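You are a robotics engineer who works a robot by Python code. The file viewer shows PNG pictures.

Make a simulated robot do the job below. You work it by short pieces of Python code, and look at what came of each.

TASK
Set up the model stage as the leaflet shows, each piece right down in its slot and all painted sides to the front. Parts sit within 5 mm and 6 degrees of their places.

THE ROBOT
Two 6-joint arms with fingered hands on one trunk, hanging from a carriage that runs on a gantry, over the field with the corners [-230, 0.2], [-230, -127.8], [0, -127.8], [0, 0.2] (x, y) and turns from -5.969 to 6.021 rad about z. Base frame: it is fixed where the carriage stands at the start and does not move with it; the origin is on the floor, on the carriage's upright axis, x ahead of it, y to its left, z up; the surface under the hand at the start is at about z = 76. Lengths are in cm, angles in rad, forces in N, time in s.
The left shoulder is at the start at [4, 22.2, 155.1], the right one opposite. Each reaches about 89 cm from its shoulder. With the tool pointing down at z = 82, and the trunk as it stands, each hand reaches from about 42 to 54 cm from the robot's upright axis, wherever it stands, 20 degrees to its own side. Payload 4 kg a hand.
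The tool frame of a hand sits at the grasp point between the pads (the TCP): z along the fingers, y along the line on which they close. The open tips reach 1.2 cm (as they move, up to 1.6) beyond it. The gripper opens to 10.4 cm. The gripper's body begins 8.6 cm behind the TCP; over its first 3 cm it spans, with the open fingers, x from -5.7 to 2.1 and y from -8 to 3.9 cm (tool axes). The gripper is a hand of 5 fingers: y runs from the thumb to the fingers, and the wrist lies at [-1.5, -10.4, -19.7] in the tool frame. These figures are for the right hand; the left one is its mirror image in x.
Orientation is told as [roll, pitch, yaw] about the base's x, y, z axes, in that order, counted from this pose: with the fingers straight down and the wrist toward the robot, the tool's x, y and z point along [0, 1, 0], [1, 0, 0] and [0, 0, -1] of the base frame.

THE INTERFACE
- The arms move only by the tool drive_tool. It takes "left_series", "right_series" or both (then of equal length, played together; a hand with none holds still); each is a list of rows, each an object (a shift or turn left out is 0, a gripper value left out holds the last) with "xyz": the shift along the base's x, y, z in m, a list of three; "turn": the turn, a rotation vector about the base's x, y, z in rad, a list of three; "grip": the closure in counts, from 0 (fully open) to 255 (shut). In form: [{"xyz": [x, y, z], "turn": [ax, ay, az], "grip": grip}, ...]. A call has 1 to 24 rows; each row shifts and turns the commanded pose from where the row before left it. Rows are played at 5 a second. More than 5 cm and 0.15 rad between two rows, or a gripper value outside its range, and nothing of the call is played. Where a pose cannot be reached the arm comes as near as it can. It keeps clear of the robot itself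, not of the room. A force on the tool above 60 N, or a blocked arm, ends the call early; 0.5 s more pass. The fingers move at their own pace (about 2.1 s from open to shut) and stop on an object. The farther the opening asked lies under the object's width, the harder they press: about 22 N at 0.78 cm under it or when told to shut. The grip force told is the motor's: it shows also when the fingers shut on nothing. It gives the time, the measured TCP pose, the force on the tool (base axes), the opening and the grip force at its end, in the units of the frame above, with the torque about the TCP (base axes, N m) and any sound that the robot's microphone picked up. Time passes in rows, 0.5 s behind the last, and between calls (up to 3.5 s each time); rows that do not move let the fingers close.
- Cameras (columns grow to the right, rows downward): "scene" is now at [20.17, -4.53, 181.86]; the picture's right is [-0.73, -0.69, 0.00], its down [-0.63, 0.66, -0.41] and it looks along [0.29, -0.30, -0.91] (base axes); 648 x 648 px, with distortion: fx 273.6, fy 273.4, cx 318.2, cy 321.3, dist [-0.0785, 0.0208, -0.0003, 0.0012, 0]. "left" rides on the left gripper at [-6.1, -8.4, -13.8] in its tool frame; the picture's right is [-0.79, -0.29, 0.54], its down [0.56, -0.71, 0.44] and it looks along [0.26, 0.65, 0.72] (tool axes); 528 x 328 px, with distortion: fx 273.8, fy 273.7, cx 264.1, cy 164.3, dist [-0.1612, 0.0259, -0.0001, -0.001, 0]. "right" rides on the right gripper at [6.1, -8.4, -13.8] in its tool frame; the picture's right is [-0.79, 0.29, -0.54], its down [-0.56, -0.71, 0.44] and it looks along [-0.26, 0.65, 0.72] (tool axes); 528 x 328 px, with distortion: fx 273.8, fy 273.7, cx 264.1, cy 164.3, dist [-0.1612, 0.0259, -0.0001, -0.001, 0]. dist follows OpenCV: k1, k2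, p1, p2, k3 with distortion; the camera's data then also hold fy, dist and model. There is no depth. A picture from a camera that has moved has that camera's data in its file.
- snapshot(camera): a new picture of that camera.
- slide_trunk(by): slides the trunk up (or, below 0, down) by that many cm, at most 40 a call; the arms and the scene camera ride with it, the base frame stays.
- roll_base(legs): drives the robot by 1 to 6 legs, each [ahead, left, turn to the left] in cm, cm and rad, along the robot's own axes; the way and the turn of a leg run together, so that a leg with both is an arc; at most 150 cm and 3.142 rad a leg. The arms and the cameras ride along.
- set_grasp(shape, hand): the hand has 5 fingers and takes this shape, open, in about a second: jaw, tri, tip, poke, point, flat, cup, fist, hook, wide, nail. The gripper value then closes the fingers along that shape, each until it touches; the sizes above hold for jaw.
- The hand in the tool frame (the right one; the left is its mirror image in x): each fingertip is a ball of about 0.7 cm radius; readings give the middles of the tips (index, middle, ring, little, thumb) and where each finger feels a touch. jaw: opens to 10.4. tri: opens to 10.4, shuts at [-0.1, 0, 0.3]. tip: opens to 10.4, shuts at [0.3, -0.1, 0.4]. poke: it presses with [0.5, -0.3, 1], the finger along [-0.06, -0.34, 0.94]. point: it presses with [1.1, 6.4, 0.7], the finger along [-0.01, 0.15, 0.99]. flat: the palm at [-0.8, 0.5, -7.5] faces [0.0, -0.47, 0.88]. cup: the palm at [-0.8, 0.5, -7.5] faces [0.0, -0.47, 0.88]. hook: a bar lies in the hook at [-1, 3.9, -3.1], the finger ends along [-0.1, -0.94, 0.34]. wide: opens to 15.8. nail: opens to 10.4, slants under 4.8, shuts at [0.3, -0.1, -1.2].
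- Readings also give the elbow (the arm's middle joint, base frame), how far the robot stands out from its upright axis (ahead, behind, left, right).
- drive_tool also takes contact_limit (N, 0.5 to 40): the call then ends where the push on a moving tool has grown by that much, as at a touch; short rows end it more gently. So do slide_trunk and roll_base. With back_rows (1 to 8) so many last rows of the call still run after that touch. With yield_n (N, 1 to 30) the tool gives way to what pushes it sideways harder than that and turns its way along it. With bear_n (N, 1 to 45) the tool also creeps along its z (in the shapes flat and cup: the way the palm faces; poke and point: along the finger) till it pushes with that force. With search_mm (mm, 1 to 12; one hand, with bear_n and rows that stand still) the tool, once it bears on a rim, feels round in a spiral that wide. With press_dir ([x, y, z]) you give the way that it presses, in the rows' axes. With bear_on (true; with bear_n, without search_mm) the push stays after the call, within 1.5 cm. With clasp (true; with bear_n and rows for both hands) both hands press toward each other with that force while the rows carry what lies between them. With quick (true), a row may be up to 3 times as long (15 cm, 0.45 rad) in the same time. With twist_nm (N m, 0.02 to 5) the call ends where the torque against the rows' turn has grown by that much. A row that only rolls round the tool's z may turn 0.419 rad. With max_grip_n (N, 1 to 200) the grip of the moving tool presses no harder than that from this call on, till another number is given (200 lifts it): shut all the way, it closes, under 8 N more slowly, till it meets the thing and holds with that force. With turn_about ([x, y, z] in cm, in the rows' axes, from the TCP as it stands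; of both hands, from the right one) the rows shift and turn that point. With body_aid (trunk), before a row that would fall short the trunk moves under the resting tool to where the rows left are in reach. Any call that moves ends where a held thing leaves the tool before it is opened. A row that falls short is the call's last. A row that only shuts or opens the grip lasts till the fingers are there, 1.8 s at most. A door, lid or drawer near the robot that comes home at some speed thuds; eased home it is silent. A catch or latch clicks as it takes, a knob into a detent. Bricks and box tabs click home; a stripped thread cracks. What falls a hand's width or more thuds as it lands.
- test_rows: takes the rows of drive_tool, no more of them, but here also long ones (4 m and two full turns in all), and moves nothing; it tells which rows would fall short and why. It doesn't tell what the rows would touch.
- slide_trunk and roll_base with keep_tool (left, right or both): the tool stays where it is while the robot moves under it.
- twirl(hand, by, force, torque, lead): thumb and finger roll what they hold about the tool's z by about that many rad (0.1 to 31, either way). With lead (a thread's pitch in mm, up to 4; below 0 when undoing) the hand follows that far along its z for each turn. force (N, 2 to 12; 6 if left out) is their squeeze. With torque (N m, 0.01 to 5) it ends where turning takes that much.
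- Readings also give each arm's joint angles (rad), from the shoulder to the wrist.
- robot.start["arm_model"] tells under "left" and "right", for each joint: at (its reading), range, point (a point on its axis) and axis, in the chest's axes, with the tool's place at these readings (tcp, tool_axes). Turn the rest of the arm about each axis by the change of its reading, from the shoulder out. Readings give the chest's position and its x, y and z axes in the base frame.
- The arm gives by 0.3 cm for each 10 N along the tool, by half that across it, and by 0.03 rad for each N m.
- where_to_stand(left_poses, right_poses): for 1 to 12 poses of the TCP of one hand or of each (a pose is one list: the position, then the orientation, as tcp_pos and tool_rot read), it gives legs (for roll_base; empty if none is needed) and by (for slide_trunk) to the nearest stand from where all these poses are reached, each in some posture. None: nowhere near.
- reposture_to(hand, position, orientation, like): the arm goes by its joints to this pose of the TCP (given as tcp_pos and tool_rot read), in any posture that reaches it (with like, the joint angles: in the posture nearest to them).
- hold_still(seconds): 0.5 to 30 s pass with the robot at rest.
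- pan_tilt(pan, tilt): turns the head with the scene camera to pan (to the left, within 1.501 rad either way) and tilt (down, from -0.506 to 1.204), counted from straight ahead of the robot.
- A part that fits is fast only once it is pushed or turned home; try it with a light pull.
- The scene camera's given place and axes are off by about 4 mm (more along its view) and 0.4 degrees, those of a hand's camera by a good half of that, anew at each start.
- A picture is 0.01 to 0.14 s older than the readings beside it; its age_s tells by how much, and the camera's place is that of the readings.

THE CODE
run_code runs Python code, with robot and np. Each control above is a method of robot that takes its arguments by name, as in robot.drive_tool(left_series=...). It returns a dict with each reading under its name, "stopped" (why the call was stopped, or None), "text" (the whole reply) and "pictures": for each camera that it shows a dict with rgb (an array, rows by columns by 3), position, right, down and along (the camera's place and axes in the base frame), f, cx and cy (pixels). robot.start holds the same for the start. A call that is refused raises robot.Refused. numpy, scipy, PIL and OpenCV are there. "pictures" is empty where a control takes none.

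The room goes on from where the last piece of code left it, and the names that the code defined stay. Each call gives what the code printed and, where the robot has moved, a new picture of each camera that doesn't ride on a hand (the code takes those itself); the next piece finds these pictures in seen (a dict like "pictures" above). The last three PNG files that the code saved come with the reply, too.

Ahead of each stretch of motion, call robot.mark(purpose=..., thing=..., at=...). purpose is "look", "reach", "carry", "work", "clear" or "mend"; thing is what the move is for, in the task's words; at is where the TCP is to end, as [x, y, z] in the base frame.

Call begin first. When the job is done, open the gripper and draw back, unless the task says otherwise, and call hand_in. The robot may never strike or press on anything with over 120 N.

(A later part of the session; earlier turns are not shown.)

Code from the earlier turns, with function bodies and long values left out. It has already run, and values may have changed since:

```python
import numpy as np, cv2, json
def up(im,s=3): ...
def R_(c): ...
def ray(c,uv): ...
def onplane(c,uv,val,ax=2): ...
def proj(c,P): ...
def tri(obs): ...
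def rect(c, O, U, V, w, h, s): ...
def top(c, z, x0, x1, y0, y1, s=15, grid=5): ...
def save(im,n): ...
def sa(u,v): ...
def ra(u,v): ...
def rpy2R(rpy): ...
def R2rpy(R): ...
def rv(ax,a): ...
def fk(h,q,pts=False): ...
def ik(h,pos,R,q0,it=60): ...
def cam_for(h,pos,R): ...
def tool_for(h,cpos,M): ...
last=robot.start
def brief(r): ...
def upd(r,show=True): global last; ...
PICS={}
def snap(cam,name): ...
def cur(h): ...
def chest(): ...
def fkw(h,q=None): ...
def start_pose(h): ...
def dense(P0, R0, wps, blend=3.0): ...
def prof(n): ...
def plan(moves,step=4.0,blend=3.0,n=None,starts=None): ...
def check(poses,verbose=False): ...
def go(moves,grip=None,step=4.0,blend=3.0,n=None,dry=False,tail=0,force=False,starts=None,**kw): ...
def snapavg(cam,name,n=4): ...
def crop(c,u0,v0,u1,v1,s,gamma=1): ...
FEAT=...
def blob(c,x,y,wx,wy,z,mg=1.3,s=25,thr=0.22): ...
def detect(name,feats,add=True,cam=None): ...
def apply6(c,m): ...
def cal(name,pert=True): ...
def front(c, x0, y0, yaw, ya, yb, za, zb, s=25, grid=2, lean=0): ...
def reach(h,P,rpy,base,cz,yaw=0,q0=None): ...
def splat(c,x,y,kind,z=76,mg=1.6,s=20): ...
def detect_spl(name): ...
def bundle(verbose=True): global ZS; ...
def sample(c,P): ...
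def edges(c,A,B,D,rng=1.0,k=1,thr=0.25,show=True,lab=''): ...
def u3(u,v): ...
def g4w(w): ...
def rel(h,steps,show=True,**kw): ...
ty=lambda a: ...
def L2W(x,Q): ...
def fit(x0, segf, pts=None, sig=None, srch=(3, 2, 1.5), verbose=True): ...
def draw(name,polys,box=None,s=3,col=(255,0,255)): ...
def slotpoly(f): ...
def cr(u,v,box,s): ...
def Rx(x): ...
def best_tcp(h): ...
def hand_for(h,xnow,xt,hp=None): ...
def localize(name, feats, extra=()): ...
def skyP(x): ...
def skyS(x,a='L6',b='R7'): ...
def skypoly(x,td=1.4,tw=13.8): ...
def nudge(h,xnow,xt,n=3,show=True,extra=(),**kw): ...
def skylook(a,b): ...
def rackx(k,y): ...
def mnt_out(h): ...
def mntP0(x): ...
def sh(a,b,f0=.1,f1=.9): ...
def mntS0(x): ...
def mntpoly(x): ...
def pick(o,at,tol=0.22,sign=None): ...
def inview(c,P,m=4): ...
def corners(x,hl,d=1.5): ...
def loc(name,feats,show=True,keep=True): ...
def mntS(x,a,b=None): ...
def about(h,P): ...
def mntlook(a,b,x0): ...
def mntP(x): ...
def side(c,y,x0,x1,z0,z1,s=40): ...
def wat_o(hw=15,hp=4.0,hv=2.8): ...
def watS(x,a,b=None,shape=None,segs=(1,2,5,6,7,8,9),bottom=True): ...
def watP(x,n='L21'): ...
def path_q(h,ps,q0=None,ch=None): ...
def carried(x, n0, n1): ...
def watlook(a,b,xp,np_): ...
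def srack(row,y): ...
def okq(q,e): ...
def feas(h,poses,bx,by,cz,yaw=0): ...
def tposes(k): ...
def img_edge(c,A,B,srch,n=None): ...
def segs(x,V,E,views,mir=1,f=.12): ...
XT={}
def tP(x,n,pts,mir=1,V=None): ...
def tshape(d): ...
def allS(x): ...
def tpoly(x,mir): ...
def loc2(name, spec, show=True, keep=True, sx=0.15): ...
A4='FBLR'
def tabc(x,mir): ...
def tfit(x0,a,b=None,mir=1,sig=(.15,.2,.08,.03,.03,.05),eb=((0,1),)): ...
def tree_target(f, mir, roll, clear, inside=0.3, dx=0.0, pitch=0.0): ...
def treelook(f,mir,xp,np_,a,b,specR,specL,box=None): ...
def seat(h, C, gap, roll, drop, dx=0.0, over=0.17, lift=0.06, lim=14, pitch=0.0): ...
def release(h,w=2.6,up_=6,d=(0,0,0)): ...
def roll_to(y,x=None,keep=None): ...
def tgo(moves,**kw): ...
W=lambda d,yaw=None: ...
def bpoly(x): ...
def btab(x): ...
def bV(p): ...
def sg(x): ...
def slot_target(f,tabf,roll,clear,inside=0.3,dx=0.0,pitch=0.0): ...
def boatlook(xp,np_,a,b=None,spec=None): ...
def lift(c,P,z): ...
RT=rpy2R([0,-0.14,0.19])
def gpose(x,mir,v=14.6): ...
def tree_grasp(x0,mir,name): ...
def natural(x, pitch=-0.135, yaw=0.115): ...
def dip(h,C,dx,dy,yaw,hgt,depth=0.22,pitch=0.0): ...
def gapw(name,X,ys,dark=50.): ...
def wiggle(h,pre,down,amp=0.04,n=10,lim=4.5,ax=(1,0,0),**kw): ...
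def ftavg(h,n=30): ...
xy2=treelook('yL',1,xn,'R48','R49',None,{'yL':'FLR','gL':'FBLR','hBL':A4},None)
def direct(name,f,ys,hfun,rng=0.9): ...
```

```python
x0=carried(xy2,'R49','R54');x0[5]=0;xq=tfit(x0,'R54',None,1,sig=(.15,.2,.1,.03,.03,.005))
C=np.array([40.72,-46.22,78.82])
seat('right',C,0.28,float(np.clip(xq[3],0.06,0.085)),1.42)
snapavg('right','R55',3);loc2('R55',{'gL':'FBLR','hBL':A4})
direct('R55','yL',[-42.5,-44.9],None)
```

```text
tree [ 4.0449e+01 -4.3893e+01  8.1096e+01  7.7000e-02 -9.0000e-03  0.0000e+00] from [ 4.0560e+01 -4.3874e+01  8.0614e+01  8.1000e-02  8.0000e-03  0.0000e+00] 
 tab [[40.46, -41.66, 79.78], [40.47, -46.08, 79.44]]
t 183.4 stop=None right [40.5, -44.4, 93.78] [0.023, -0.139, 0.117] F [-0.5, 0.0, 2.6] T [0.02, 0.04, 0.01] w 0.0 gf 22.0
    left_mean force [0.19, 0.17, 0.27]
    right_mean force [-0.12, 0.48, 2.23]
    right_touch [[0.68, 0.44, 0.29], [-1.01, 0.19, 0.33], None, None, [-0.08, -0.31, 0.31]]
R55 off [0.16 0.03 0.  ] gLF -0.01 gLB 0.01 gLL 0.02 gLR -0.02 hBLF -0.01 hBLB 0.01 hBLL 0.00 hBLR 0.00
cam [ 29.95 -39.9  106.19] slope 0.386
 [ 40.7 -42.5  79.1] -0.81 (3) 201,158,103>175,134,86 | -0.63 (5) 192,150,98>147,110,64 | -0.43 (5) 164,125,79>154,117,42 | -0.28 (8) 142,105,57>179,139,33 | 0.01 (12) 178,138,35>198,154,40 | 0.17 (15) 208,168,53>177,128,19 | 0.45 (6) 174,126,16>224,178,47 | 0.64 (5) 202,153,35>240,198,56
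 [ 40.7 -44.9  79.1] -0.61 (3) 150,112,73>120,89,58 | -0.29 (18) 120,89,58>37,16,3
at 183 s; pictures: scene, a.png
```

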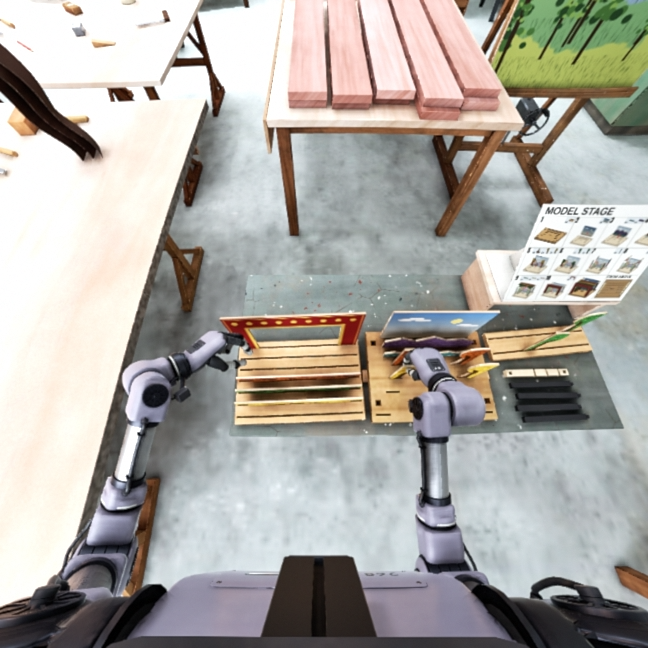

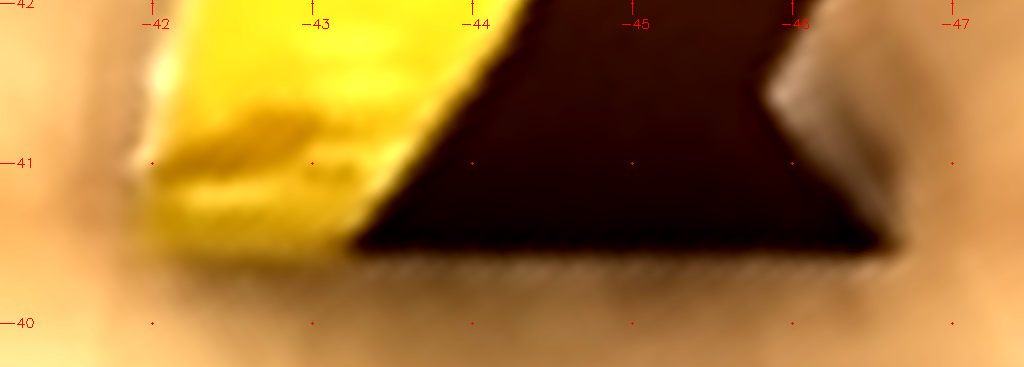

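```python
robot.mark(purpose='clear',thing='left yellow tree',at=[40.3,-44.4,98.8])
release('right',2.2,5.2,d=(-0.2,0,0))
RH=rpy2R([0.09,-0.14,0.115])
def show(h,P,R,b,cz=141.1):
    q,e,mg=reach(h,P,R,b,cz);print(b,np.round(P,1),q.round(2),round(e,2),okq(q,e))
for b in [(0,-30),(-2,-32),(-4,-34)]:
    show('right',(50.1,-93.2,92.75),RT,b);show('right',(42,-80,97.5),RT,b);show('right',(36.5,-70,97.5),RT,b)
for b in [(0,-17),(-4,-17),(-4,-19)]:
    show('right',(36.1,-43.9,95.7),RH,b);show('right',(36.1,-42.8,93.6),RT,b);show('right',(36.1,-42.8,99),RT,b)
for b in [(0,-51),(-2,-54),(0,-46)]:
    show('right',(56.6,-108.2,92.75),RT,b);show('right',(45,-100,97.5),RT,b)
for b in [(0,-41),(-4,-41),(-4,-36)]:
    show('right',(36.1,-69.5,95.7),RH,b);show('right',(36.1,-68.5,99),RT,b)
```

```text
t 185.8 stop=None right [40.11, -44.35, 98.7] [0.022, -0.134, 0.118] F [-0.6, -0.3, 0.5] T [0.0, -0.01, 0.02] w 2.18 gf 0.0
(0, -30) [ 50.1 -93.2  92.8] [ 0.28  0.84  0.    0.99  1.38 -0.85 -0.86] 0.0 True
(0, -30) [ 42.  -80.   97.5] [-0.53  1.16  0.    1.87  0.84 -0.41  0.25] 0.0 True
(0, -30) [ 36.5 -70.   97.5] [-0.7   1.    0.    2.14  0.31 -0.53  0.61] 0.0 True
(-2, -32) [ 50.1 -93.2  92.8] [ 0.31  0.79  0.    1.01  1.28 -0.86 -0.8 ] 0.0 True
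(-2, -32) [ 42.  -80.   97.5] [-0.37  1.    0.    1.88  0.84 -0.59  0.13] 0.01 True
(-2, -32) [ 36.5 -70.   97.5] [-0.53  0.8   0.    2.17  0.43 -0.73  0.34] 0.0 True
(-4, -34) [ 50.1 -93.2  92.8] [ 0.35  0.74  0.    1.02  1.19 -0.86 -0.76] 0.0 True
(-4, -34) [ 42.  -80.   97.5] [-0.25  0.87  0.    1.87  0.8  -0.74  0.06] 0.0 True
(-4, -34) [ 36.5 -70.   97.5] [-0.39  0.64  0.    2.16  0.45 -0.89  0.19] 0.0 True
(0, -17) [ 36.1 -43.9  95.7] [-0.45  0.19  0.    2.28  0.25 -1.03  0.03] 0.0 True
(0, -17) [ 36.1 -42.8  93.6] [-0.43  0.07  0.    2.22  0.19 -1.01 -0.17] 0.0 True
(0, -17) [ 36.1 -42.8  99. ] [-0.4   0.09  0.    2.38  0.18 -1.19 -0.12] 0.0 False
(-4, -17) [ 36.1 -43.9  95.7] [-0.31  0.17  0.    2.19  0.26 -1.08  0.  ] 0.0 True
(-4, -17) [ 36.1 -42.8  93.6] [-0.31  0.06  0.    2.14  0.19 -1.05 -0.17] 0.0 True
(-4, -17) [ 36.1 -42.8  99. ] [-0.27  0.08  0.    2.28  0.18 -1.23 -0.13] 0.0 True
(-4, -19) [ 36.1 -43.9  95.7] [-0.3   0.06  0.    2.2   0.2  -1.12 -0.06] 0.0 True
(-4, -19) [ 36.1 -42.8  93.6] [-0.3  -0.04  0.    2.14  0.13 -1.07 -0.23] 0.0 True
(-4, -19) [ 36.1 -42.8  99. ] [-0.26 -0.05  0.    2.28  0.12 -1.26 -0.21] 0.0 True
(0, -51) [  56.6 -108.2   92.8] [ 0.43  0.67  0.    0.98  1.1  -0.88 -0.74] 0.0 True
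(0, -51) [  45.  -100.    97.5] [-0.31  0.99  0.    1.83  0.9  -0.62  0.05] 0.0 True
(-2, -54) [  56.6 -108.2   92.8] [ 0.45  0.61  0.    1.01  1.   -0.88 -0.67] 0.0 True
(-2, -54) [  45.  -100.    97.5] [-0.2   0.84  0.    1.84  0.8  -0.78  0.02] 0.0 True
(0, -46) [  56.6 -108.2   92.8] [ 0.74  0.69  0.    0.47  1.21 -0.9  -1.13] 0.01 True
(0, -46) [  45.  -100.    97.5] [-0.31  1.09  0.    1.71  1.15 -0.55 -0.12] 0.0 True
(0, -41) [ 36.1 -69.5  95.7] [-0.47  0.29  0.    2.27  0.29 -0.99  0.09] 0.0 True
(0, -41) [ 36.1 -68.5  99. ] [-0.43  0.21  0.    2.37  0.23 -1.14 -0.03] 0.01 False
(-4, -41) [ 36.1 -69.5  95.7] [-0.33  0.25  0.    2.18  0.3  -1.05  0.05] 0.0 True
(-4, -41) [ 36.1 -68.5  99. ] [-0.29  0.18  0.    2.28  0.24 -1.2  -0.06] 0.0 True
(-4, -36) [ 36.1 -69.5  95.7] [-0.38  0.51  0.    2.14  0.43 -0.91  0.19] 0.01 True
(-4, -36) [ 36.1 -68.5  99. ] [-0.36  0.49  0.    2.25  0.37 -1.04  0.13] 0.0 True
at 186 s; pictures: scene
```

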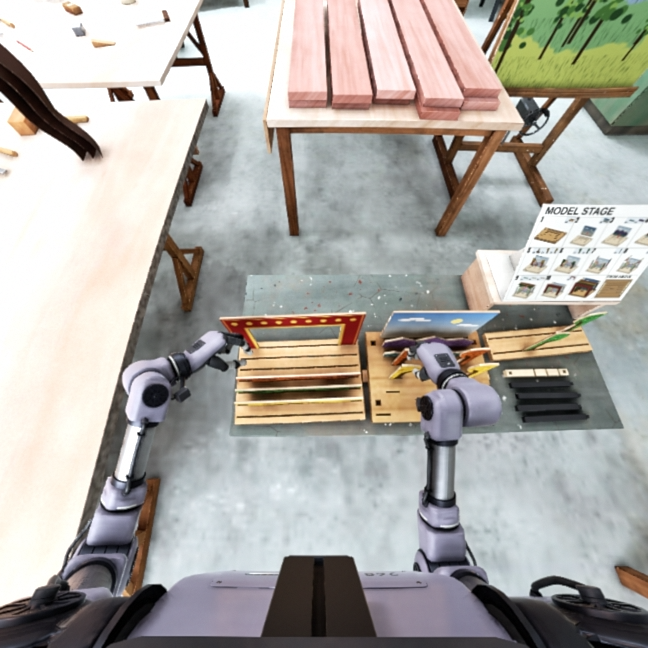

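```python
G=gpose(XT['gL'],1);G[2]=92.75;print(G)
robot.mark(purpose='reach',thing='left green tree',at=G.round(1).tolist())
roll_to(-34,-4)
tgo({'right':[((44,-80,98.8),RT),(G+[-1.0,1.5,5.3],RT),(G+[-0.2,-0.15,3.6],RT)]},tail=1,step=4.5,grip={'right':g4w(2.6)})
snapavg('right','R56',3)
x0=XT['gL'].copy();x0[2]=78.15;x0[5]=0.08
xy0=tfit(x0,'R56',None,1,sig=(.25,.3,.03,.005,.02,.01))
save(draw('R56',[tpoly(xy0,1)],None,2),'a.png')
```

```text
[ 50.12881858 -93.17528178  92.75      ]
roll t 187.7 None [-4.05, -33.91, 141.11] [1.0, -0.0041, 0.0001] L [37.1, -15.76, 102.21] R [35.95, -59.21, 98.63]
 check right n 11 min margin 0.26 max err 0.01 max dq 0.19 q_end [ 0.31  0.79  0.    1.15  1.18 -0.9  -0.64]
t 190.3 stopped=None base [-4.23, -33.77, -0.004] chest [-4.08, -33.96, 141.11]
 left pos [37.07, -15.93, 102.12] rot [-0.597, -0.305, -0.405] F [-0.7, 0.3, -0.3] T [-0.04, 0.01, 0.02] w 1.51 gf 0.0
 right pos [49.95, -93.37, 96.34] rot [0.001, -0.137, 0.186] F [0.7, 0.3, 0.1] T [0.01, 0.03, -0.02] w 2.47 gf 0.0
  right joints allow a turn about the tool's z of: [2.443, -0.524]
  err right [ 0.02 -0.04 -0.01] [ 0.     0.003 -0.004] fk [ 0.08 -0.05  0.01]
tree [ 4.9840e+01 -9.3353e+01  7.8167e+01  2.0000e-03  1.9000e-02  6.9000e-02] from [ 4.9955e+01 -9.3301e+01  7.8150e+01 -1.0000e-03  1.2000e-02  8.0000e-02] 
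 tab [[49.66, -91.23, 76.69], [49.97, -95.66, 76.68]]
at 190 s; pictures: scene, a.png
```

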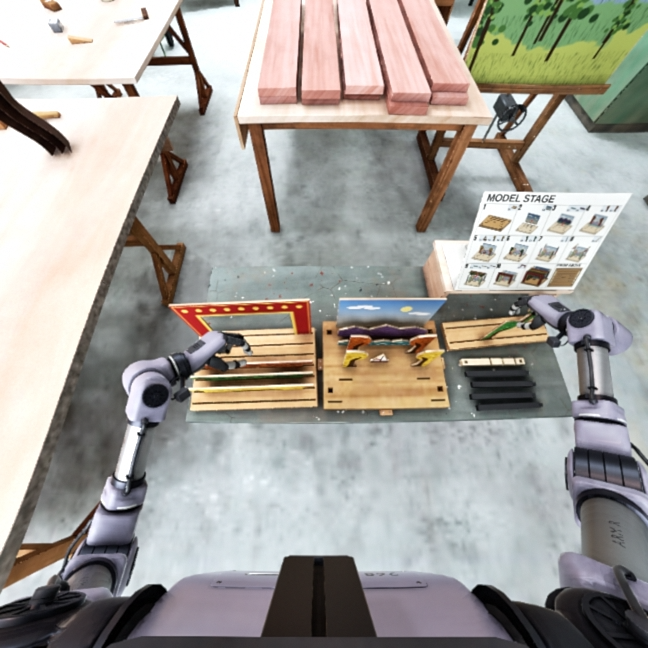

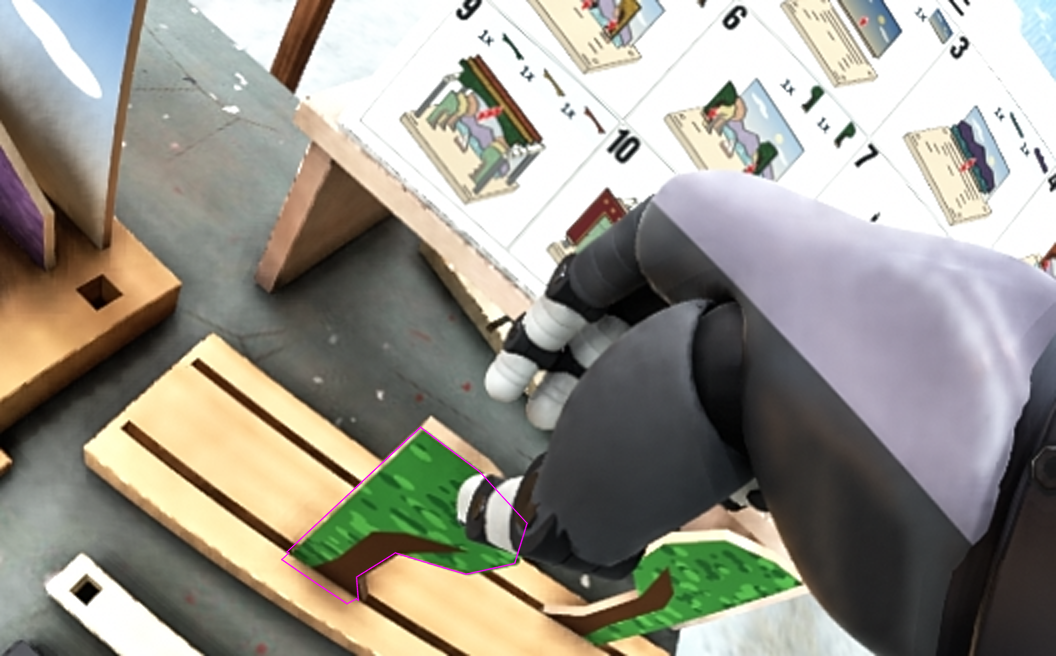

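```python
xy1=tree_grasp(xy0,1,'R57')
if last['right_gripper_force']>15 and sum(t is not None for t in last['right_touch'])==3:
    xn=natural(xy1,yaw=0.113)
    xt=tree_target('gL',1,0.09,0.6,inside=0.35)
    Ph,Rh=hand_for('right',xn,xt);Ph[0]=FEAT['gL'][0]-0.1;print(Ph,R2rpy(Rh))
    P0,R0=cur('right')
    robot.mark(purpose='carry',thing='left green tree',at=Ph.round(1).tolist())
    rel('right',[{'d':(0,0,0.4)},{'d':(0,0,0.8)},{'d':(0,0,1.0)}],contact_limit=15)
    Rm=rpy2R([0.03,-0.138,0.125])
    tgo({'right':[((49,-92.5,97.2),R0),((42,-85,97.6),R0),((36.6,-77,97.6),Rm),((36.3,-70,97.6),Rm)]},step=4)
    roll_to(-17,-4)
    tgo({'right':[(Ph+[0.2,-2.5,1.6],Rh),(Ph+[0.15,0,0.6],Rh),(Ph,Rh)]},tail=1,step=3.0)
    snapavg('right','R58',6);loc2('R58',{'gL':'F','hFL':A4,'hBL':A4})
    direct('R58','gL',[-41.1,-42.5,-43.5,-44.5],None)
    save(np.array(up(PICS['R58']['rgb'],2)),'b.png')
```

```text
t 193.4 stop=None right [50.07, -93.23, 92.78] [0.001, -0.138, 0.194] F [-0.9, 0.1, -0.4] T [-0.01, 0.01, -0.02] w 0.1 gf 22.0
    left_mean force [-0.12, 0.13, 0.01]
    right_mean force [0.08, 0.3, 0.05]
    right_touch [[0.63, 0.21, 0.34], [-1.05, 0.14, 0.18], None, None, [-0.03, -0.49, 0.33]]
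tree [ 4.9901e+01 -9.3304e+01  7.8141e+01 -1.0000e-03  3.0000e-03  8.8000e-02] from [ 4.9840e+01 -9.3353e+01  7.8167e+01  2.0000e-03  1.9000e-02  6.9000e-02] 
 tab [[49.71, -91.18, 76.66], [50.1, -95.61, 76.66]]
[ 36.11       -43.8064001   95.95141663] [ 0.09286108 -0.14472063  0.1001855 ]
t 194.7 stop=None right [50.1, -93.25, 95.02] [-0.001, -0.138, 0.194] F [-1.2, 0.2, -0.1] T [-0.01, -0.04, -0.02] w 0.09 gf 22.2
    right_touch [[0.68, 0.18, 0.32], [-1.01, 0.1, 0.22], None, None, [-0.1, -0.58, 0.24]]
 check right n 10 min margin 0.35 max err 0.01 max dq 0.20 q_end [-0.39  0.62  0.    2.16  0.42 -0.9   0.26]
t 197.2 stopped=None base [-4.23, -33.77, -0.004] chest [-4.07, -33.96, 141.11]
 left pos [37.08, -15.93, 102.13] rot [-0.596, -0.305, -0.403] F [0.6, -0.8, -0.6] T [-0.04, 0.03, 0.05] w 1.51 gf 0.1
 right pos [36.28, -70.13, 97.64] rot [0.028, -0.145, 0.131] F [0.7, -0.1, 0.4] T [0.0, 0.01, -0.01] w 0.09 gf 22.1
  right_touch: [[0.54, 0.18, 0.4], [-0.99, 0.12, 0.15], None, None, [-0.04, -0.41, 0.26]]
  right joints allow a turn about the tool's z of: [2.094, -1.92]
  err right [-0.02 -0.13  0.04] [-0.001 -0.007  0.006] fk [ 0.03 -0.05 -0.01]
roll t 198.9 None [-4.06, -16.96, 141.17] [1.0, -0.0041, 0.0] L [37.2, 1.21, 102.11] R [36.45, -53.01, 97.6]
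 check right n 5 min margin 0.30 max err 0.00 max dq 0.13 q_end [-0.31  0.15  0.    2.19  0.24 -1.09  0.  ]
t 200.5 stopped=None base [-3.91, -17.17, -0.007] chest [-4.06, -16.93, 141.17]
 left pos [37.2, 1.22, 102.11] rot [-0.597, -0.306, -0.404] F [0.8, -0.3, 0.0] T [0.0, -0.02, -0.02] w 1.51 gf 0.1
 right pos [36.09, -43.72, 95.92] rot [0.087, -0.144, 0.104] F [0.0, 0.0, 0.5] T [-0.01, 0.0, 0.01] w 0.17 gf 22.4
  right_touch: [[0.57, 0.19, 0.29], [-1.04, 0.04, 0.23], None, None, [-0.03, -0.54, 0.34]]
  right joints allow a turn about the tool's z of: [0.698, -1.92]
  err right [-0.02  0.09 -0.03] [-0.006  0.     0.003] fk [-0.08 -0.01  0.05]
R58 off [-0.05  0.06 -0.04] gLF -0.04 hFLF -0.00 hFLB 0.02 hFLL 0.03 hFLR 0.01 hBLF 0.00 hBLB 0.01 hBLL -0.03 hBLR -0.01
cam [ 25.52 -40.16 108.7 ] slope 0.351
 [ 36.2 -41.1  79.1] -0.50 (7) 205,153,98>124,85,47 | -0.35 (39) 204,154,103>130,94,63 | -0.20 (34) 149,109,69>192,152,118 | 0.34 (19) 203,171,130>69,121,51 | 0.77 (7) 51,113,41>71,143,61
 [ 36.2 -42.5  79.1] -0.35 (30) 171,129,84>89,59,34 | -0.18 (18) 102,70,37>150,115,87 | 0.21 (7) 162,125,95>157,121,93 | 0.40 (30) 197,157,125>63,33,12
 [ 36.2 -43.5  79.1] -0.34 (29) 170,129,85>69,41,17 | -0.15 (12) 87,57,27>137,104,78 | -0.07 (13) 53,26,1>156,120,92 | 0.25 (7) 156,120,92>172,136,107 | 0.44 (31) 196,158,126>61,31,11
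 [ 36.2 -44.5  79.1] -0.34 (28) 180,138,92>46,22,2 | -0.02 (12) 46,22,2>135,102,76 | 0.31 (10) 135,102,76>160,125,98 | 0.49 (31) 188,150,120>60,31,11
at 201 s; pictures: scene, a.png, b.png
```

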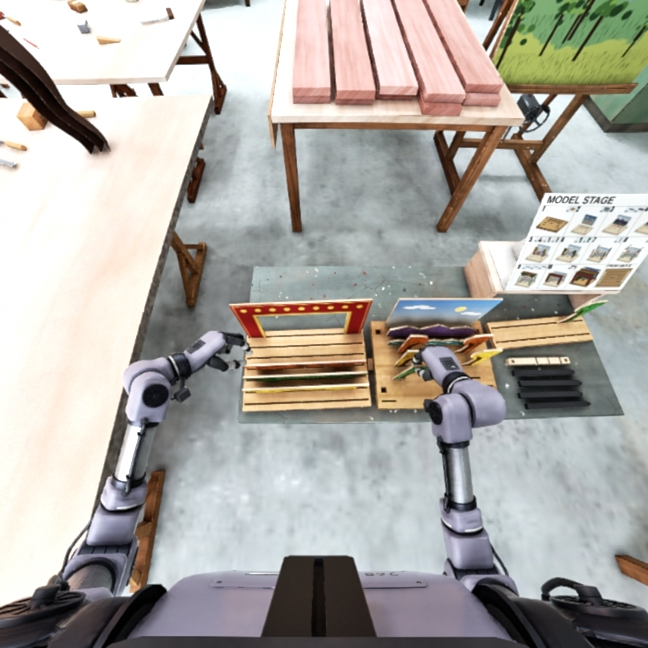

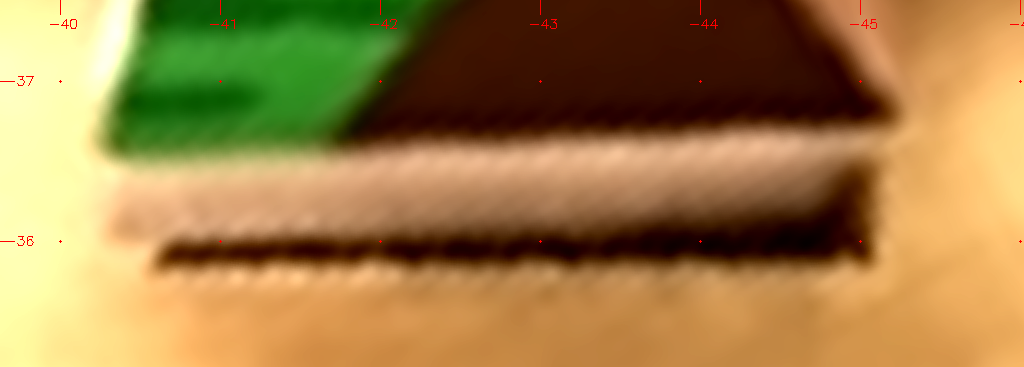

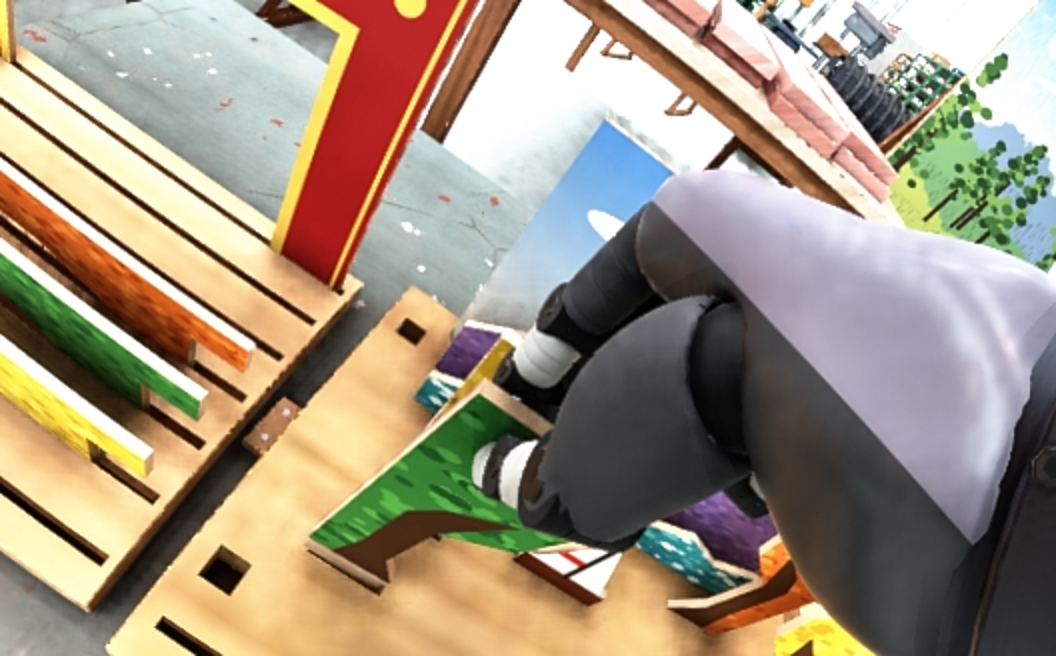

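```python
C=np.array([36.32,-44.75,79.55])
rel('right',[{'d':(-0.03,0,-0.06),'t':(0,0,-0.025)}]*3+[{}],turn_about=about('right',C))
snapavg('right','R59',6);loc2('R59',{'gL':'F','hFL':A4,'hBL':A4})
direct('R59','gL',[-41.1,-42.5,-43.5,-44.5],None)
```

```text
t 201.6 stop=None right [36.12, -43.87, 95.81] [0.093, -0.143, 0.026] F [-0.4, -0.5, -1.2] T [0.0, -0.03, 0.0] w 0.17 gf 21.9
    right_touch [[0.6, 0.09, 0.28], [-0.96, 0.12, 0.21], None, None, [-0.1, -0.5, 0.24]]
R59 off [-0.01  0.04 -0.06] gLF -0.03 hFLF -0.00 hFLB 0.01 hFLL 0.01 hFLR -0.01 hBLF 0.02 hBLB -0.00 hBLL -0.00 hBLR 0.01
cam [ 25.85 -39.47 108.61] slope 0.341
 [ 36.2 -41.1  79.1] -0.33 (30) 179,135,89>43,17,0 | -0.03 (21) 43,17,0>164,128,99 | 0.19 (6) 141,108,83>193,166,126 | 0.27 (5) 161,125,97>175,165,117 | 0.51 (19) 193,162,124>67,118,49 | 0.77 (5) 80,119,53>46,111,38
 [ 36.2 -42.5  79.1] -0.33 (26) 150,112,71>56,30,10 | -0.15 (12) 65,39,13>132,100,75 | -0.06 (13) 44,19,0>149,115,87 | 0.25 (8) 149,115,87>159,125,98 | 0.45 (28) 191,154,123>61,32,12
 [ 36.2 -43.5  79.1] -0.34 (24) 143,108,69>66,41,18 | -0.16 (18) 70,44,18>136,105,79 | 0.24 (8) 149,115,87>150,117,91 | 0.43 (30) 184,148,118>57,29,10
 [ 36.2 -44.5  79.1] -0.34 (26) 169,130,86>67,41,19 | -0.16 (17) 81,53,24>125,95,70 | 0.21 (9) 133,101,75>133,101,76 | 0.39 (30) 176,140,112>55,28,10
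at 202 s; pictures: scene, a.png
```

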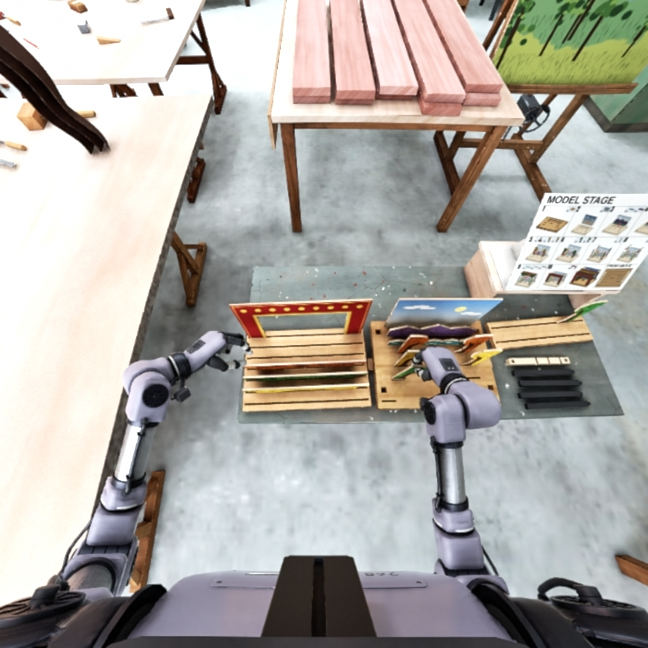

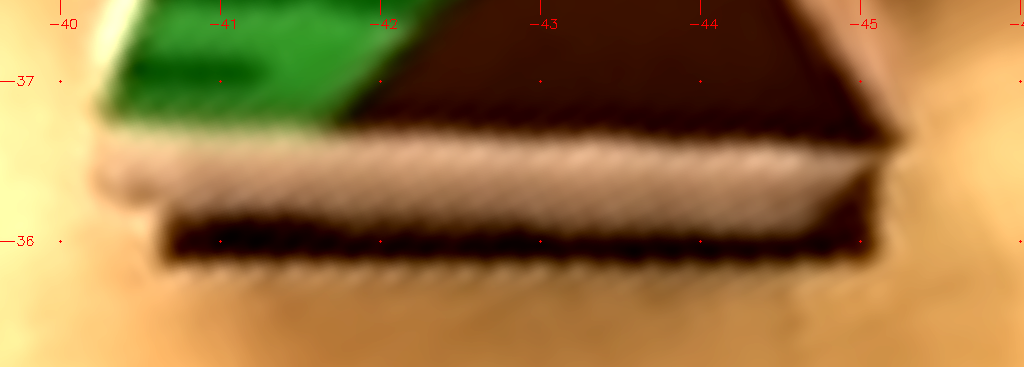

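```python
wiggle('right',[{'d':(-0.04,-0.12,-0.12)}],0.45,amp=0.05,n=7)
snapavg('right','R60',6);loc2('R60',{'hFL':A4,'hBL':A4})
direct('R60','gL',[-41.1,-42.5,-43.5,-44.5],None)
```

```text
t 203.7 stop=None right [36.03, -43.95, 95.34] [0.093, -0.144, 0.027] F [-0.2, -0.2, -1.1] T [0.02, 0.01, 0.02] w 0.17 gf 21.5
    left_mean force [-0.35, -0.17, 0.0]
    right_mean force [0.41, 0.25, -0.21]
    right_touch [[0.52, 0.03, 0.34], [-0.96, 0.1, 0.22], None, None, [-0.11, -0.47, 0.34]]
R60 off [-0.12  0.04 -0.08] hFLF -0.02 hFLB 0.01 hFLL 0.01 hFLR -0.01 hBLF 0.02 hBLB -0.01 hBLL 0.00 hBLR 0.00
cam [ 25.66 -39.54 108.03] slope 0.354
 [ 36.2 -41.1  79.1] -0.68 (4) 175,128,79>149,109,70 | -0.39 (16) 149,109,68>156,123,96 | -0.26 (24) 137,100,65>172,136,106 | 0.22 (18) 179,149,113>61,109,45 | 0.48 (6) 72,109,48>44,106,38 | 0.66 (8) 41,97,33>68,136,59
 [ 36.2 -42.5  79.1] -0.30 (8) 122,88,53>159,125,96 | 0.01 (6) 158,124,95>145,112,86 | 0.18 (28) 180,143,114>54,27,9
 [ 36.2 -43.5  79.1] -0.32 (5) 130,96,59>151,118,90 | -0.02 (6) 150,117,89>124,93,71 | 0.15 (28) 168,134,107>52,26,9
 [ 36.2 -44.5  79.1] -0.28 (5) 120,87,54>154,121,93 | -0.04 (7) 144,111,84>117,87,65 | 0.12 (30) 168,134,106>49,23,7
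at 204 s; pictures: scene, a.png
```

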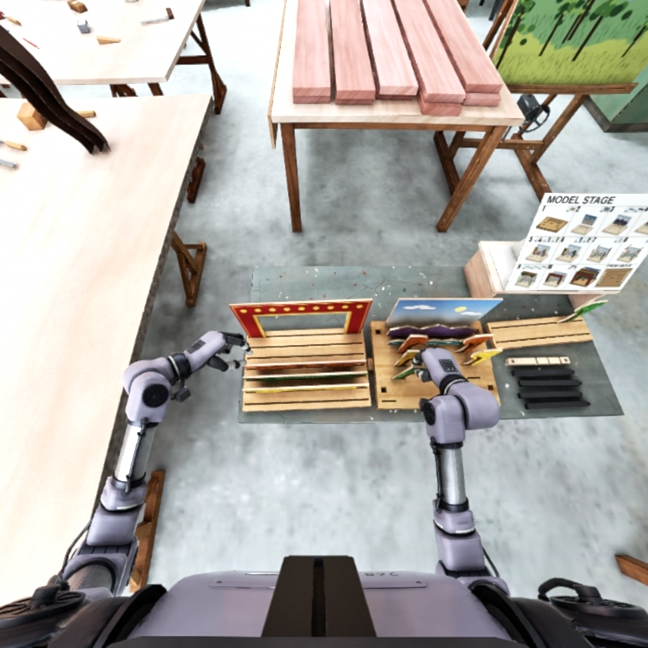

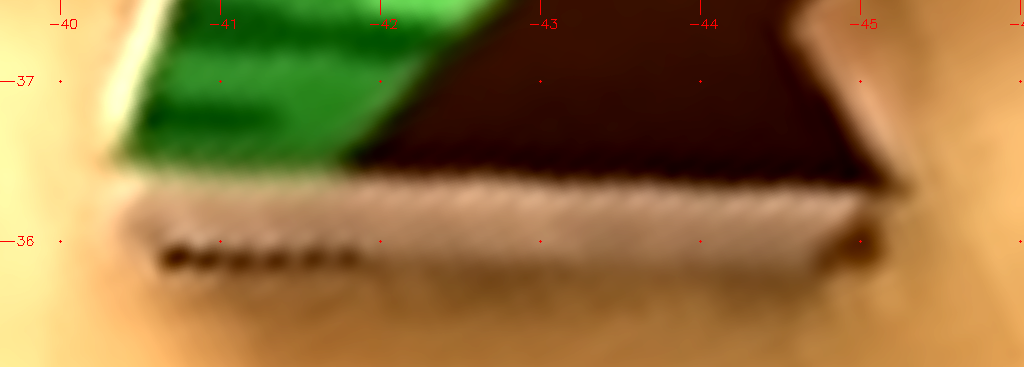

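```python
C=np.array([36.21,-44.75,78.85])
seat('right',C,0.33,0.085,1.5,lim=12)
snapavg('right','R61',3);loc2('R61',{'hFL':A4,'hBL':A4})
direct('R61','gL',[-41.1,-43.5],None)
```

```text
t 206.1 stop=None right [36.0, -42.83, 93.72] [0.004, -0.144, 0.041] F [1.0, -0.1, 3.7] T [-0.02, -0.01, -0.01] w 0.16 gf 21.8
    left_mean force [-0.12, 0.6, 0.4]
    right_mean force [-0.21, 0.17, 3.38]
    right_touch [[0.64, 0.09, 0.34], [-1.0, 0.09, 0.23], None, None, [-0.03, -0.45, 0.29]]
R61 off [-0.06 -0.04 -0.12] hFLF -0.02 hFLB 0.00 hFLL -0.01 hFLR -0.00 hBLF 0.00 hBLB 0.01 hBLL 0.00 hBLR 0.01
cam [ 25.76 -37.47 106.25] slope 0.373
 [ 36.2 -41.1  79.1] -0.65 (4) 168,124,76>135,102,62 | -0.31 (13) 132,103,64>36,73,26 | -0.07 (5) 46,72,25>33,80,26 | 0.10 (8) 25,67,19>53,106,44 | 0.40 (7) 52,105,43>43,83,31 | 0.73 (7) 43,83,31>83,119,59 | 0.86 (3) 66,105,49>83,118,58
 [ 36.2 -43.5  79.1] -0.68 (3) 133,97,58>106,78,46 | -0.35 (14) 105,77,46>39,19,6
at 206 s; pictures: scene, a.png
```

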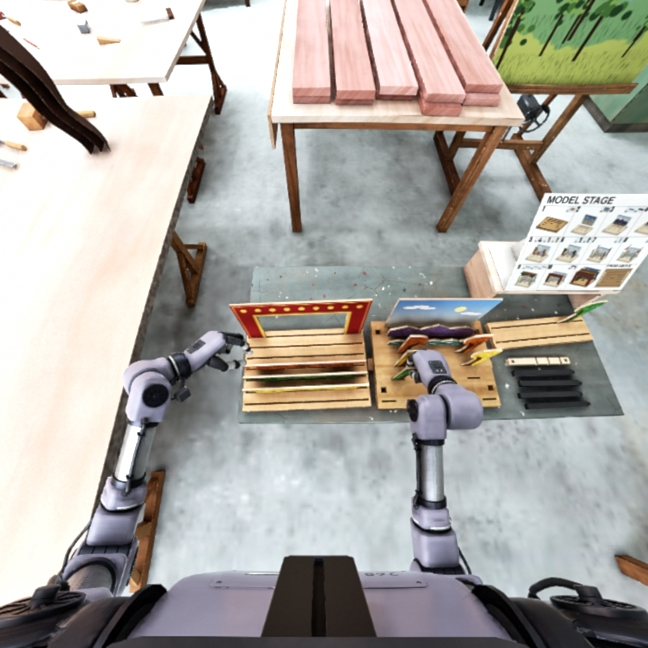

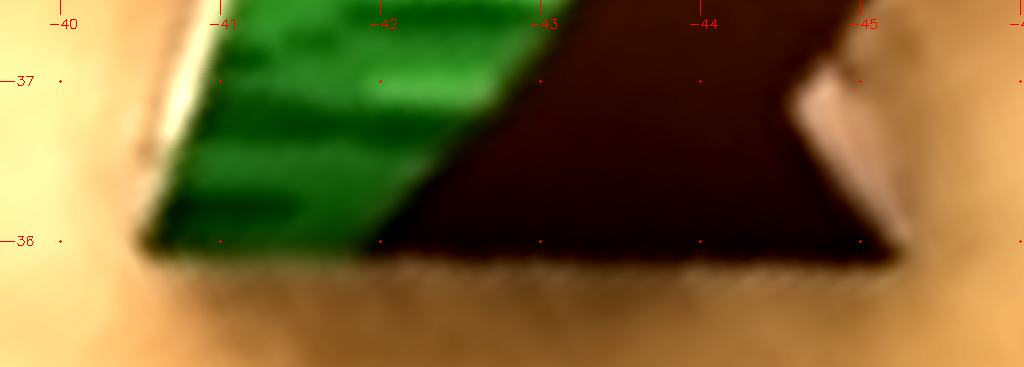

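```python
robot.mark(purpose='clear',thing='left green tree',at=[35.8,-42.8,98.8])
release('right',2.2,5.2,d=(-0.2,0,0))
G=gpose(XT['gR'],-1);G[2]=92.75;G[0]+=0.15;print(G)
robot.mark(purpose='reach',thing='right green tree',at=G.round(1).tolist())
roll_to(-57,-4)
tgo({'right':[((47,-99,98.8),RT),(G+[-1.5,1.0,5.3],RT),(G+[-0.2,-0.15,3.6],RT)]},tail=1,step=4.5,grip={'right':g4w(2.6)})
snapavg('right','R62',3)
x0=XT['gR'].copy();x0[2]=78.15;x0[5]=0.08
xy0=tfit(x0,'R62',None,-1,sig=(.25,.3,.03,.005,.02,.01))
save(draw('R62',[tpoly(xy0,-1)],None,2),'a.png')
```

```text
t 208.6 stop=None right [35.77, -42.9, 98.81] [0.004, -0.142, 0.039] F [0.9, 1.0, 0.7] T [0.0, -0.01, 0.01] w 2.19 gf 0.1
[  56.64446713 -108.23384815   92.75      ]
roll t 211.4 None [-3.86, -57.09, 141.07] [1.0, -0.0042, 0.0] L [37.18, -38.93, 102.09] R [35.85, -83.06, 98.9]
 check right n 10 min margin 0.25 max err 0.01 max dq 0.19 q_end [ 0.44  0.58  0.    1.16  0.87 -0.95 -0.51]
t 214.0 stopped=None base [-3.84, -57.39, -0.005] chest [-3.86, -57.12, 141.07]
 left pos [37.18, -38.96, 102.09] rot [-0.597, -0.306, -0.404] F [0.3, 0.1, 0.2] T [-0.01, -0.03, 0.0] w 1.51 gf 0.1
 right pos [56.45, -108.47, 96.21] rot [0.0, -0.141, 0.189] F [-0.7, -0.3, -0.2] T [-0.03, -0.01, 0.0] w 2.55 gf 0.0
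  right joints allow a turn about the tool's z of: [2.269, -0.524]
  err right [ 0.01 -0.09 -0.14] [ 0.    -0.001 -0.001] fk [ 0.11 -0.05 -0.15]
tree [ 5.65480e+01 -1.08332e+02  7.81440e+01 -6.00000e-03 -2.00000e-03
  9.90000e-02] from [ 5.65570e+01 -1.08323e+02  7.81500e+01  0.00000e+00 -4.00000e-03
  8.00000e-02] 
 tab [[56.76, -110.46, 76.68], [56.32, -106.04, 76.65]]
at 214 s; pictures: scene, a.png
```

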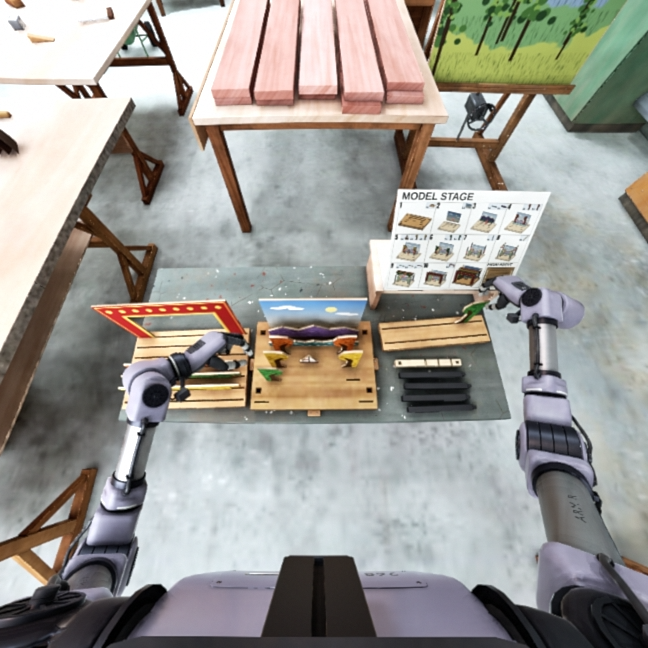

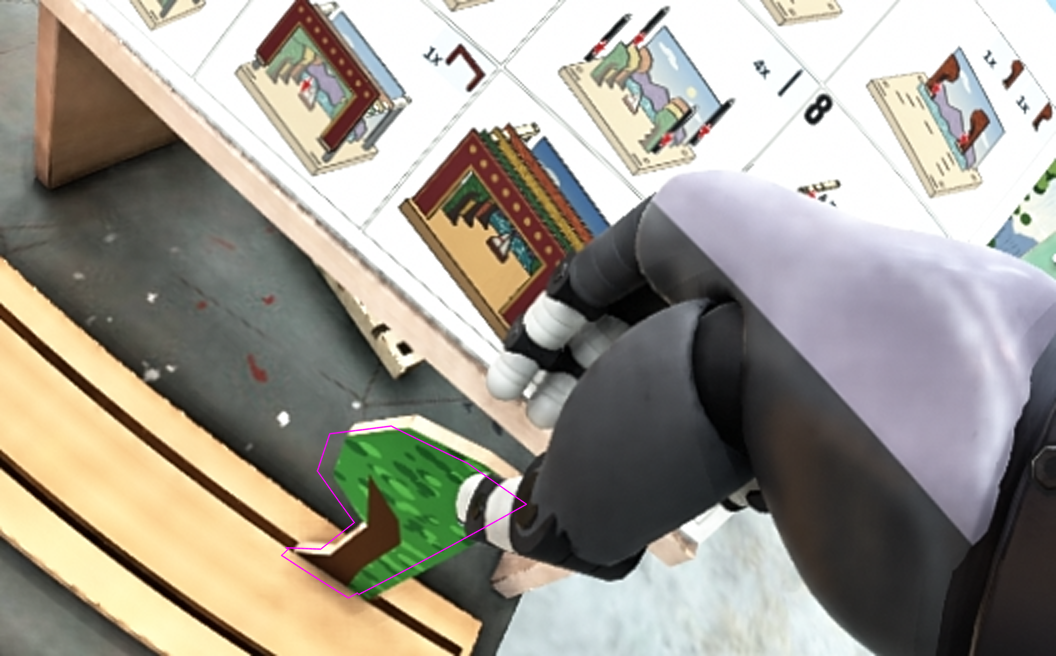

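```python
x0=np.array([56.55,-109.05,78.15,0,0.012,0.08])
xy0=tfit(x0,'R62',None,-1,sig=(.25,.3,.03,.005,.02,.01))
save(draw('R62',[tpoly(xy0,-1)],(100,160,320,328),4),'a.png')
```

```text
tree [ 5.65520e+01 -1.08861e+02  7.81500e+01 -2.00000e-03  2.10000e-02
  8.10000e-02] from [ 5.6550e+01 -1.0905e+02  7.8150e+01  0.0000e+00  1.2000e-02  8.0000e-02] 
 tab [[56.69, -110.99, 76.68], [56.33, -106.56, 76.66]]
at 214 s; pictures: a.png
```

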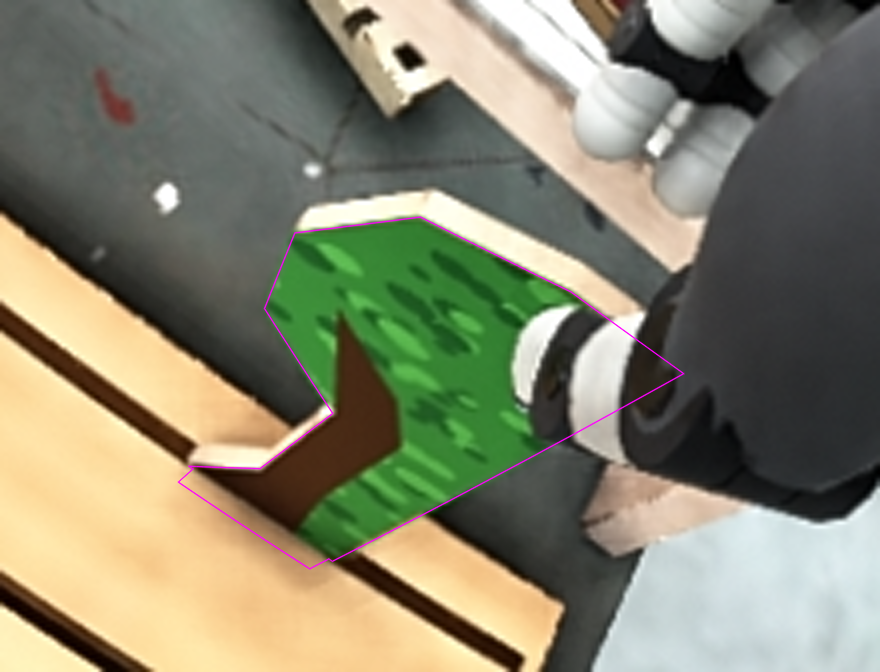

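```python
xy1=tree_grasp(xy0,-1,'R63')
if last['right_gripper_force']>15 and sum(t is not None for t in last['right_touch'])==3:
    xn=natural(xy1,yaw=0.113)
    xt=tree_target('gR',-1,0.09,0.6,inside=0.35)
    Ph,Rh=hand_for('right',xn,xt);Ph[0]=FEAT['gR'][0]-0.12;print(Ph,R2rpy(Rh))
    P0,R0=cur('right')
    robot.mark(purpose='carry',thing='right green tree',at=Ph.round(1).tolist())
    rel('right',[{'d':(0,0,0.4)},{'d':(0,0,0.8)},{'d':(0,0,1.0)}],contact_limit=15)
    Rm=rpy2R([0.03,-0.138,0.125])
    tgo({'right':[((55.5,-108,97.2),R0),((45,-100,97.6),R0),((37,-91,97.6),Rm)]},step=4)
    roll_to(-42,-4)
    tgo({'right':[(Ph+[0.3,-2.0,1.6],Rh),(Ph+[0.15,0,0.6],Rh),(Ph,Rh)]},tail=1,step=3.0)
    snapavg('right','R64',6);loc2('R64',{'gR':'F','hFR':A4,'boat':'F'} if 0 else {'gR':'FLR','hFR':A4})
    direct('R64','gR',[-66.8,-68,-69,-70.2],None)
    save(np.array(up(PICS['R64']['rgb'],2)),'b.png')
```

```text
t 217.0 stop=None right [56.87, -108.66, 92.84] [0.0, -0.142, 0.187] F [0.0, 0.1, 0.6] T [-0.01, -0.01, 0.0] w 0.13 gf 22.5
    left_mean force [-0.15, 0.09, -0.32]
    right_mean force [-0.33, 0.34, 0.24]
    right_touch [[0.68, 0.26, 0.37], [-0.89, 0.11, 0.28], None, None, [0.01, -0.44, 0.34]]
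tree [ 5.67150e+01 -1.08955e+02  7.81640e+01 -5.00000e-03  9.00000e-03
  7.60000e-02] from [ 5.65520e+01 -1.08861e+02  7.81500e+01 -2.00000e-03  2.10000e-02
  8.10000e-02] 
 tab [[56.86, -111.09, 76.7], [56.53, -106.66, 76.67]]
[ 36.09       -69.5251548   95.98812185] [ 0.09636632 -0.14514155  0.09953496]
t 218.3 stop=None right [56.85, -108.67, 95.15] [0.0, -0.142, 0.187] F [0.2, 0.2, -0.8] T [0.03, 0.01, 0.0] w 0.15 gf 22.3
    right_touch [[0.76, 0.22, 0.35], [-0.96, 0.1, 0.31], None, None, [0.01, -0.43, 0.29]]
 check right n 9 min margin 0.33 max err 0.01 max dq 0.19 q_end [-0.34  0.49  0.    2.18  0.38 -0.99  0.18]
t 220.5 stopped=None base [-3.83, -57.39, -0.005] chest [-3.87, -57.12, 141.07]
 left pos [37.17, -38.97, 102.09] rot [-0.597, -0.306, -0.404] F [-0.2, -0.3, -0.7] T [-0.03, 0.01, 0.0] w 1.51 gf 0.0
 right pos [36.82, -91.02, 97.42] rot [0.028, -0.138, 0.132] F [0.1, 0.6, -1.1] T [0.04, 0.01, 0.0] w 0.15 gf 21.6
  right_touch: [[0.74, 0.33, 0.27], [-0.89, 0.12, 0.32], None, None, [0.01, -0.39, 0.29]]
  right joints allow a turn about the tool's z of: [2.094, -1.92]
  err right [-0.18 -0.02 -0.18] [-0.002 -0.     0.007] fk [ 0.01  0.01 -0.2 ]
roll t 222.3 None [-4.12, -42.07, 141.3] [1.0, -0.004, 0.0] L [36.98, -24.1, 102.09] R [36.85, -76.04, 97.37]
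 check right n 4 min margin 0.31 max err 0.00 max dq 0.12 q_end [-0.31  0.19  0.    2.19  0.27 -1.07  0.03]
t 223.4 stopped=None base [-4.18, -41.9, -0.002] chest [-4.12, -42.02, 141.3]
 left pos [37.03, -24.0, 102.17] rot [-0.597, -0.306, -0.404] F [-0.6, -0.2, 0.2] T [0.0, 0.0, 0.01] w 1.51 gf 0.0
 right pos [35.91, -69.3, 96.12] rot [0.092, -0.144, 0.105] F [-0.6, -0.1, 0.3] T [-0.03, 0.03, 0.04] w 0.15 gf 21.6
  right_touch: [[0.62, 0.38, 0.29], [-0.97, 0.07, 0.31], None, None, [-0.13, -0.36, 0.27]]
  right joints allow a turn about the tool's z of: [0.698, -1.92]
  err right [-0.18  0.23  0.13] [-0.004  0.001  0.005] fk [0.02 0.19 0.33]
R64 off [-0.35  0.12 -0.01] gRF 0.00 gRR -0.01
cam [ 25.03 -65.79 108.84] slope 0.366
 [ 36.2 -66.8  79.1] -0.86 (25) 163,128,88>234,209,171 | -0.27 (42) 251,234,198>65,37,15 | 0.40 (19) 77,49,29>213,208,197
 [ 36.2 -68.   79.1] -0.29 (41) 253,236,201>64,37,15
 [ 36.2 -69.   79.1] -0.32 (39) 249,230,193>60,42,16
 [ 36.2 -70.2  79.1] -0.80 (6) 179,139,96>184,157,120 | -0.67 (10) 180,143,103>204,184,144 | -0.51 (10) 180,151,114>160,178,119 | -0.33 (26) 209,191,150>75,137,57 | -0.14 (6) 124,155,90>73,152,63
at 223 s; pictures: scene, a.png, b.png
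```

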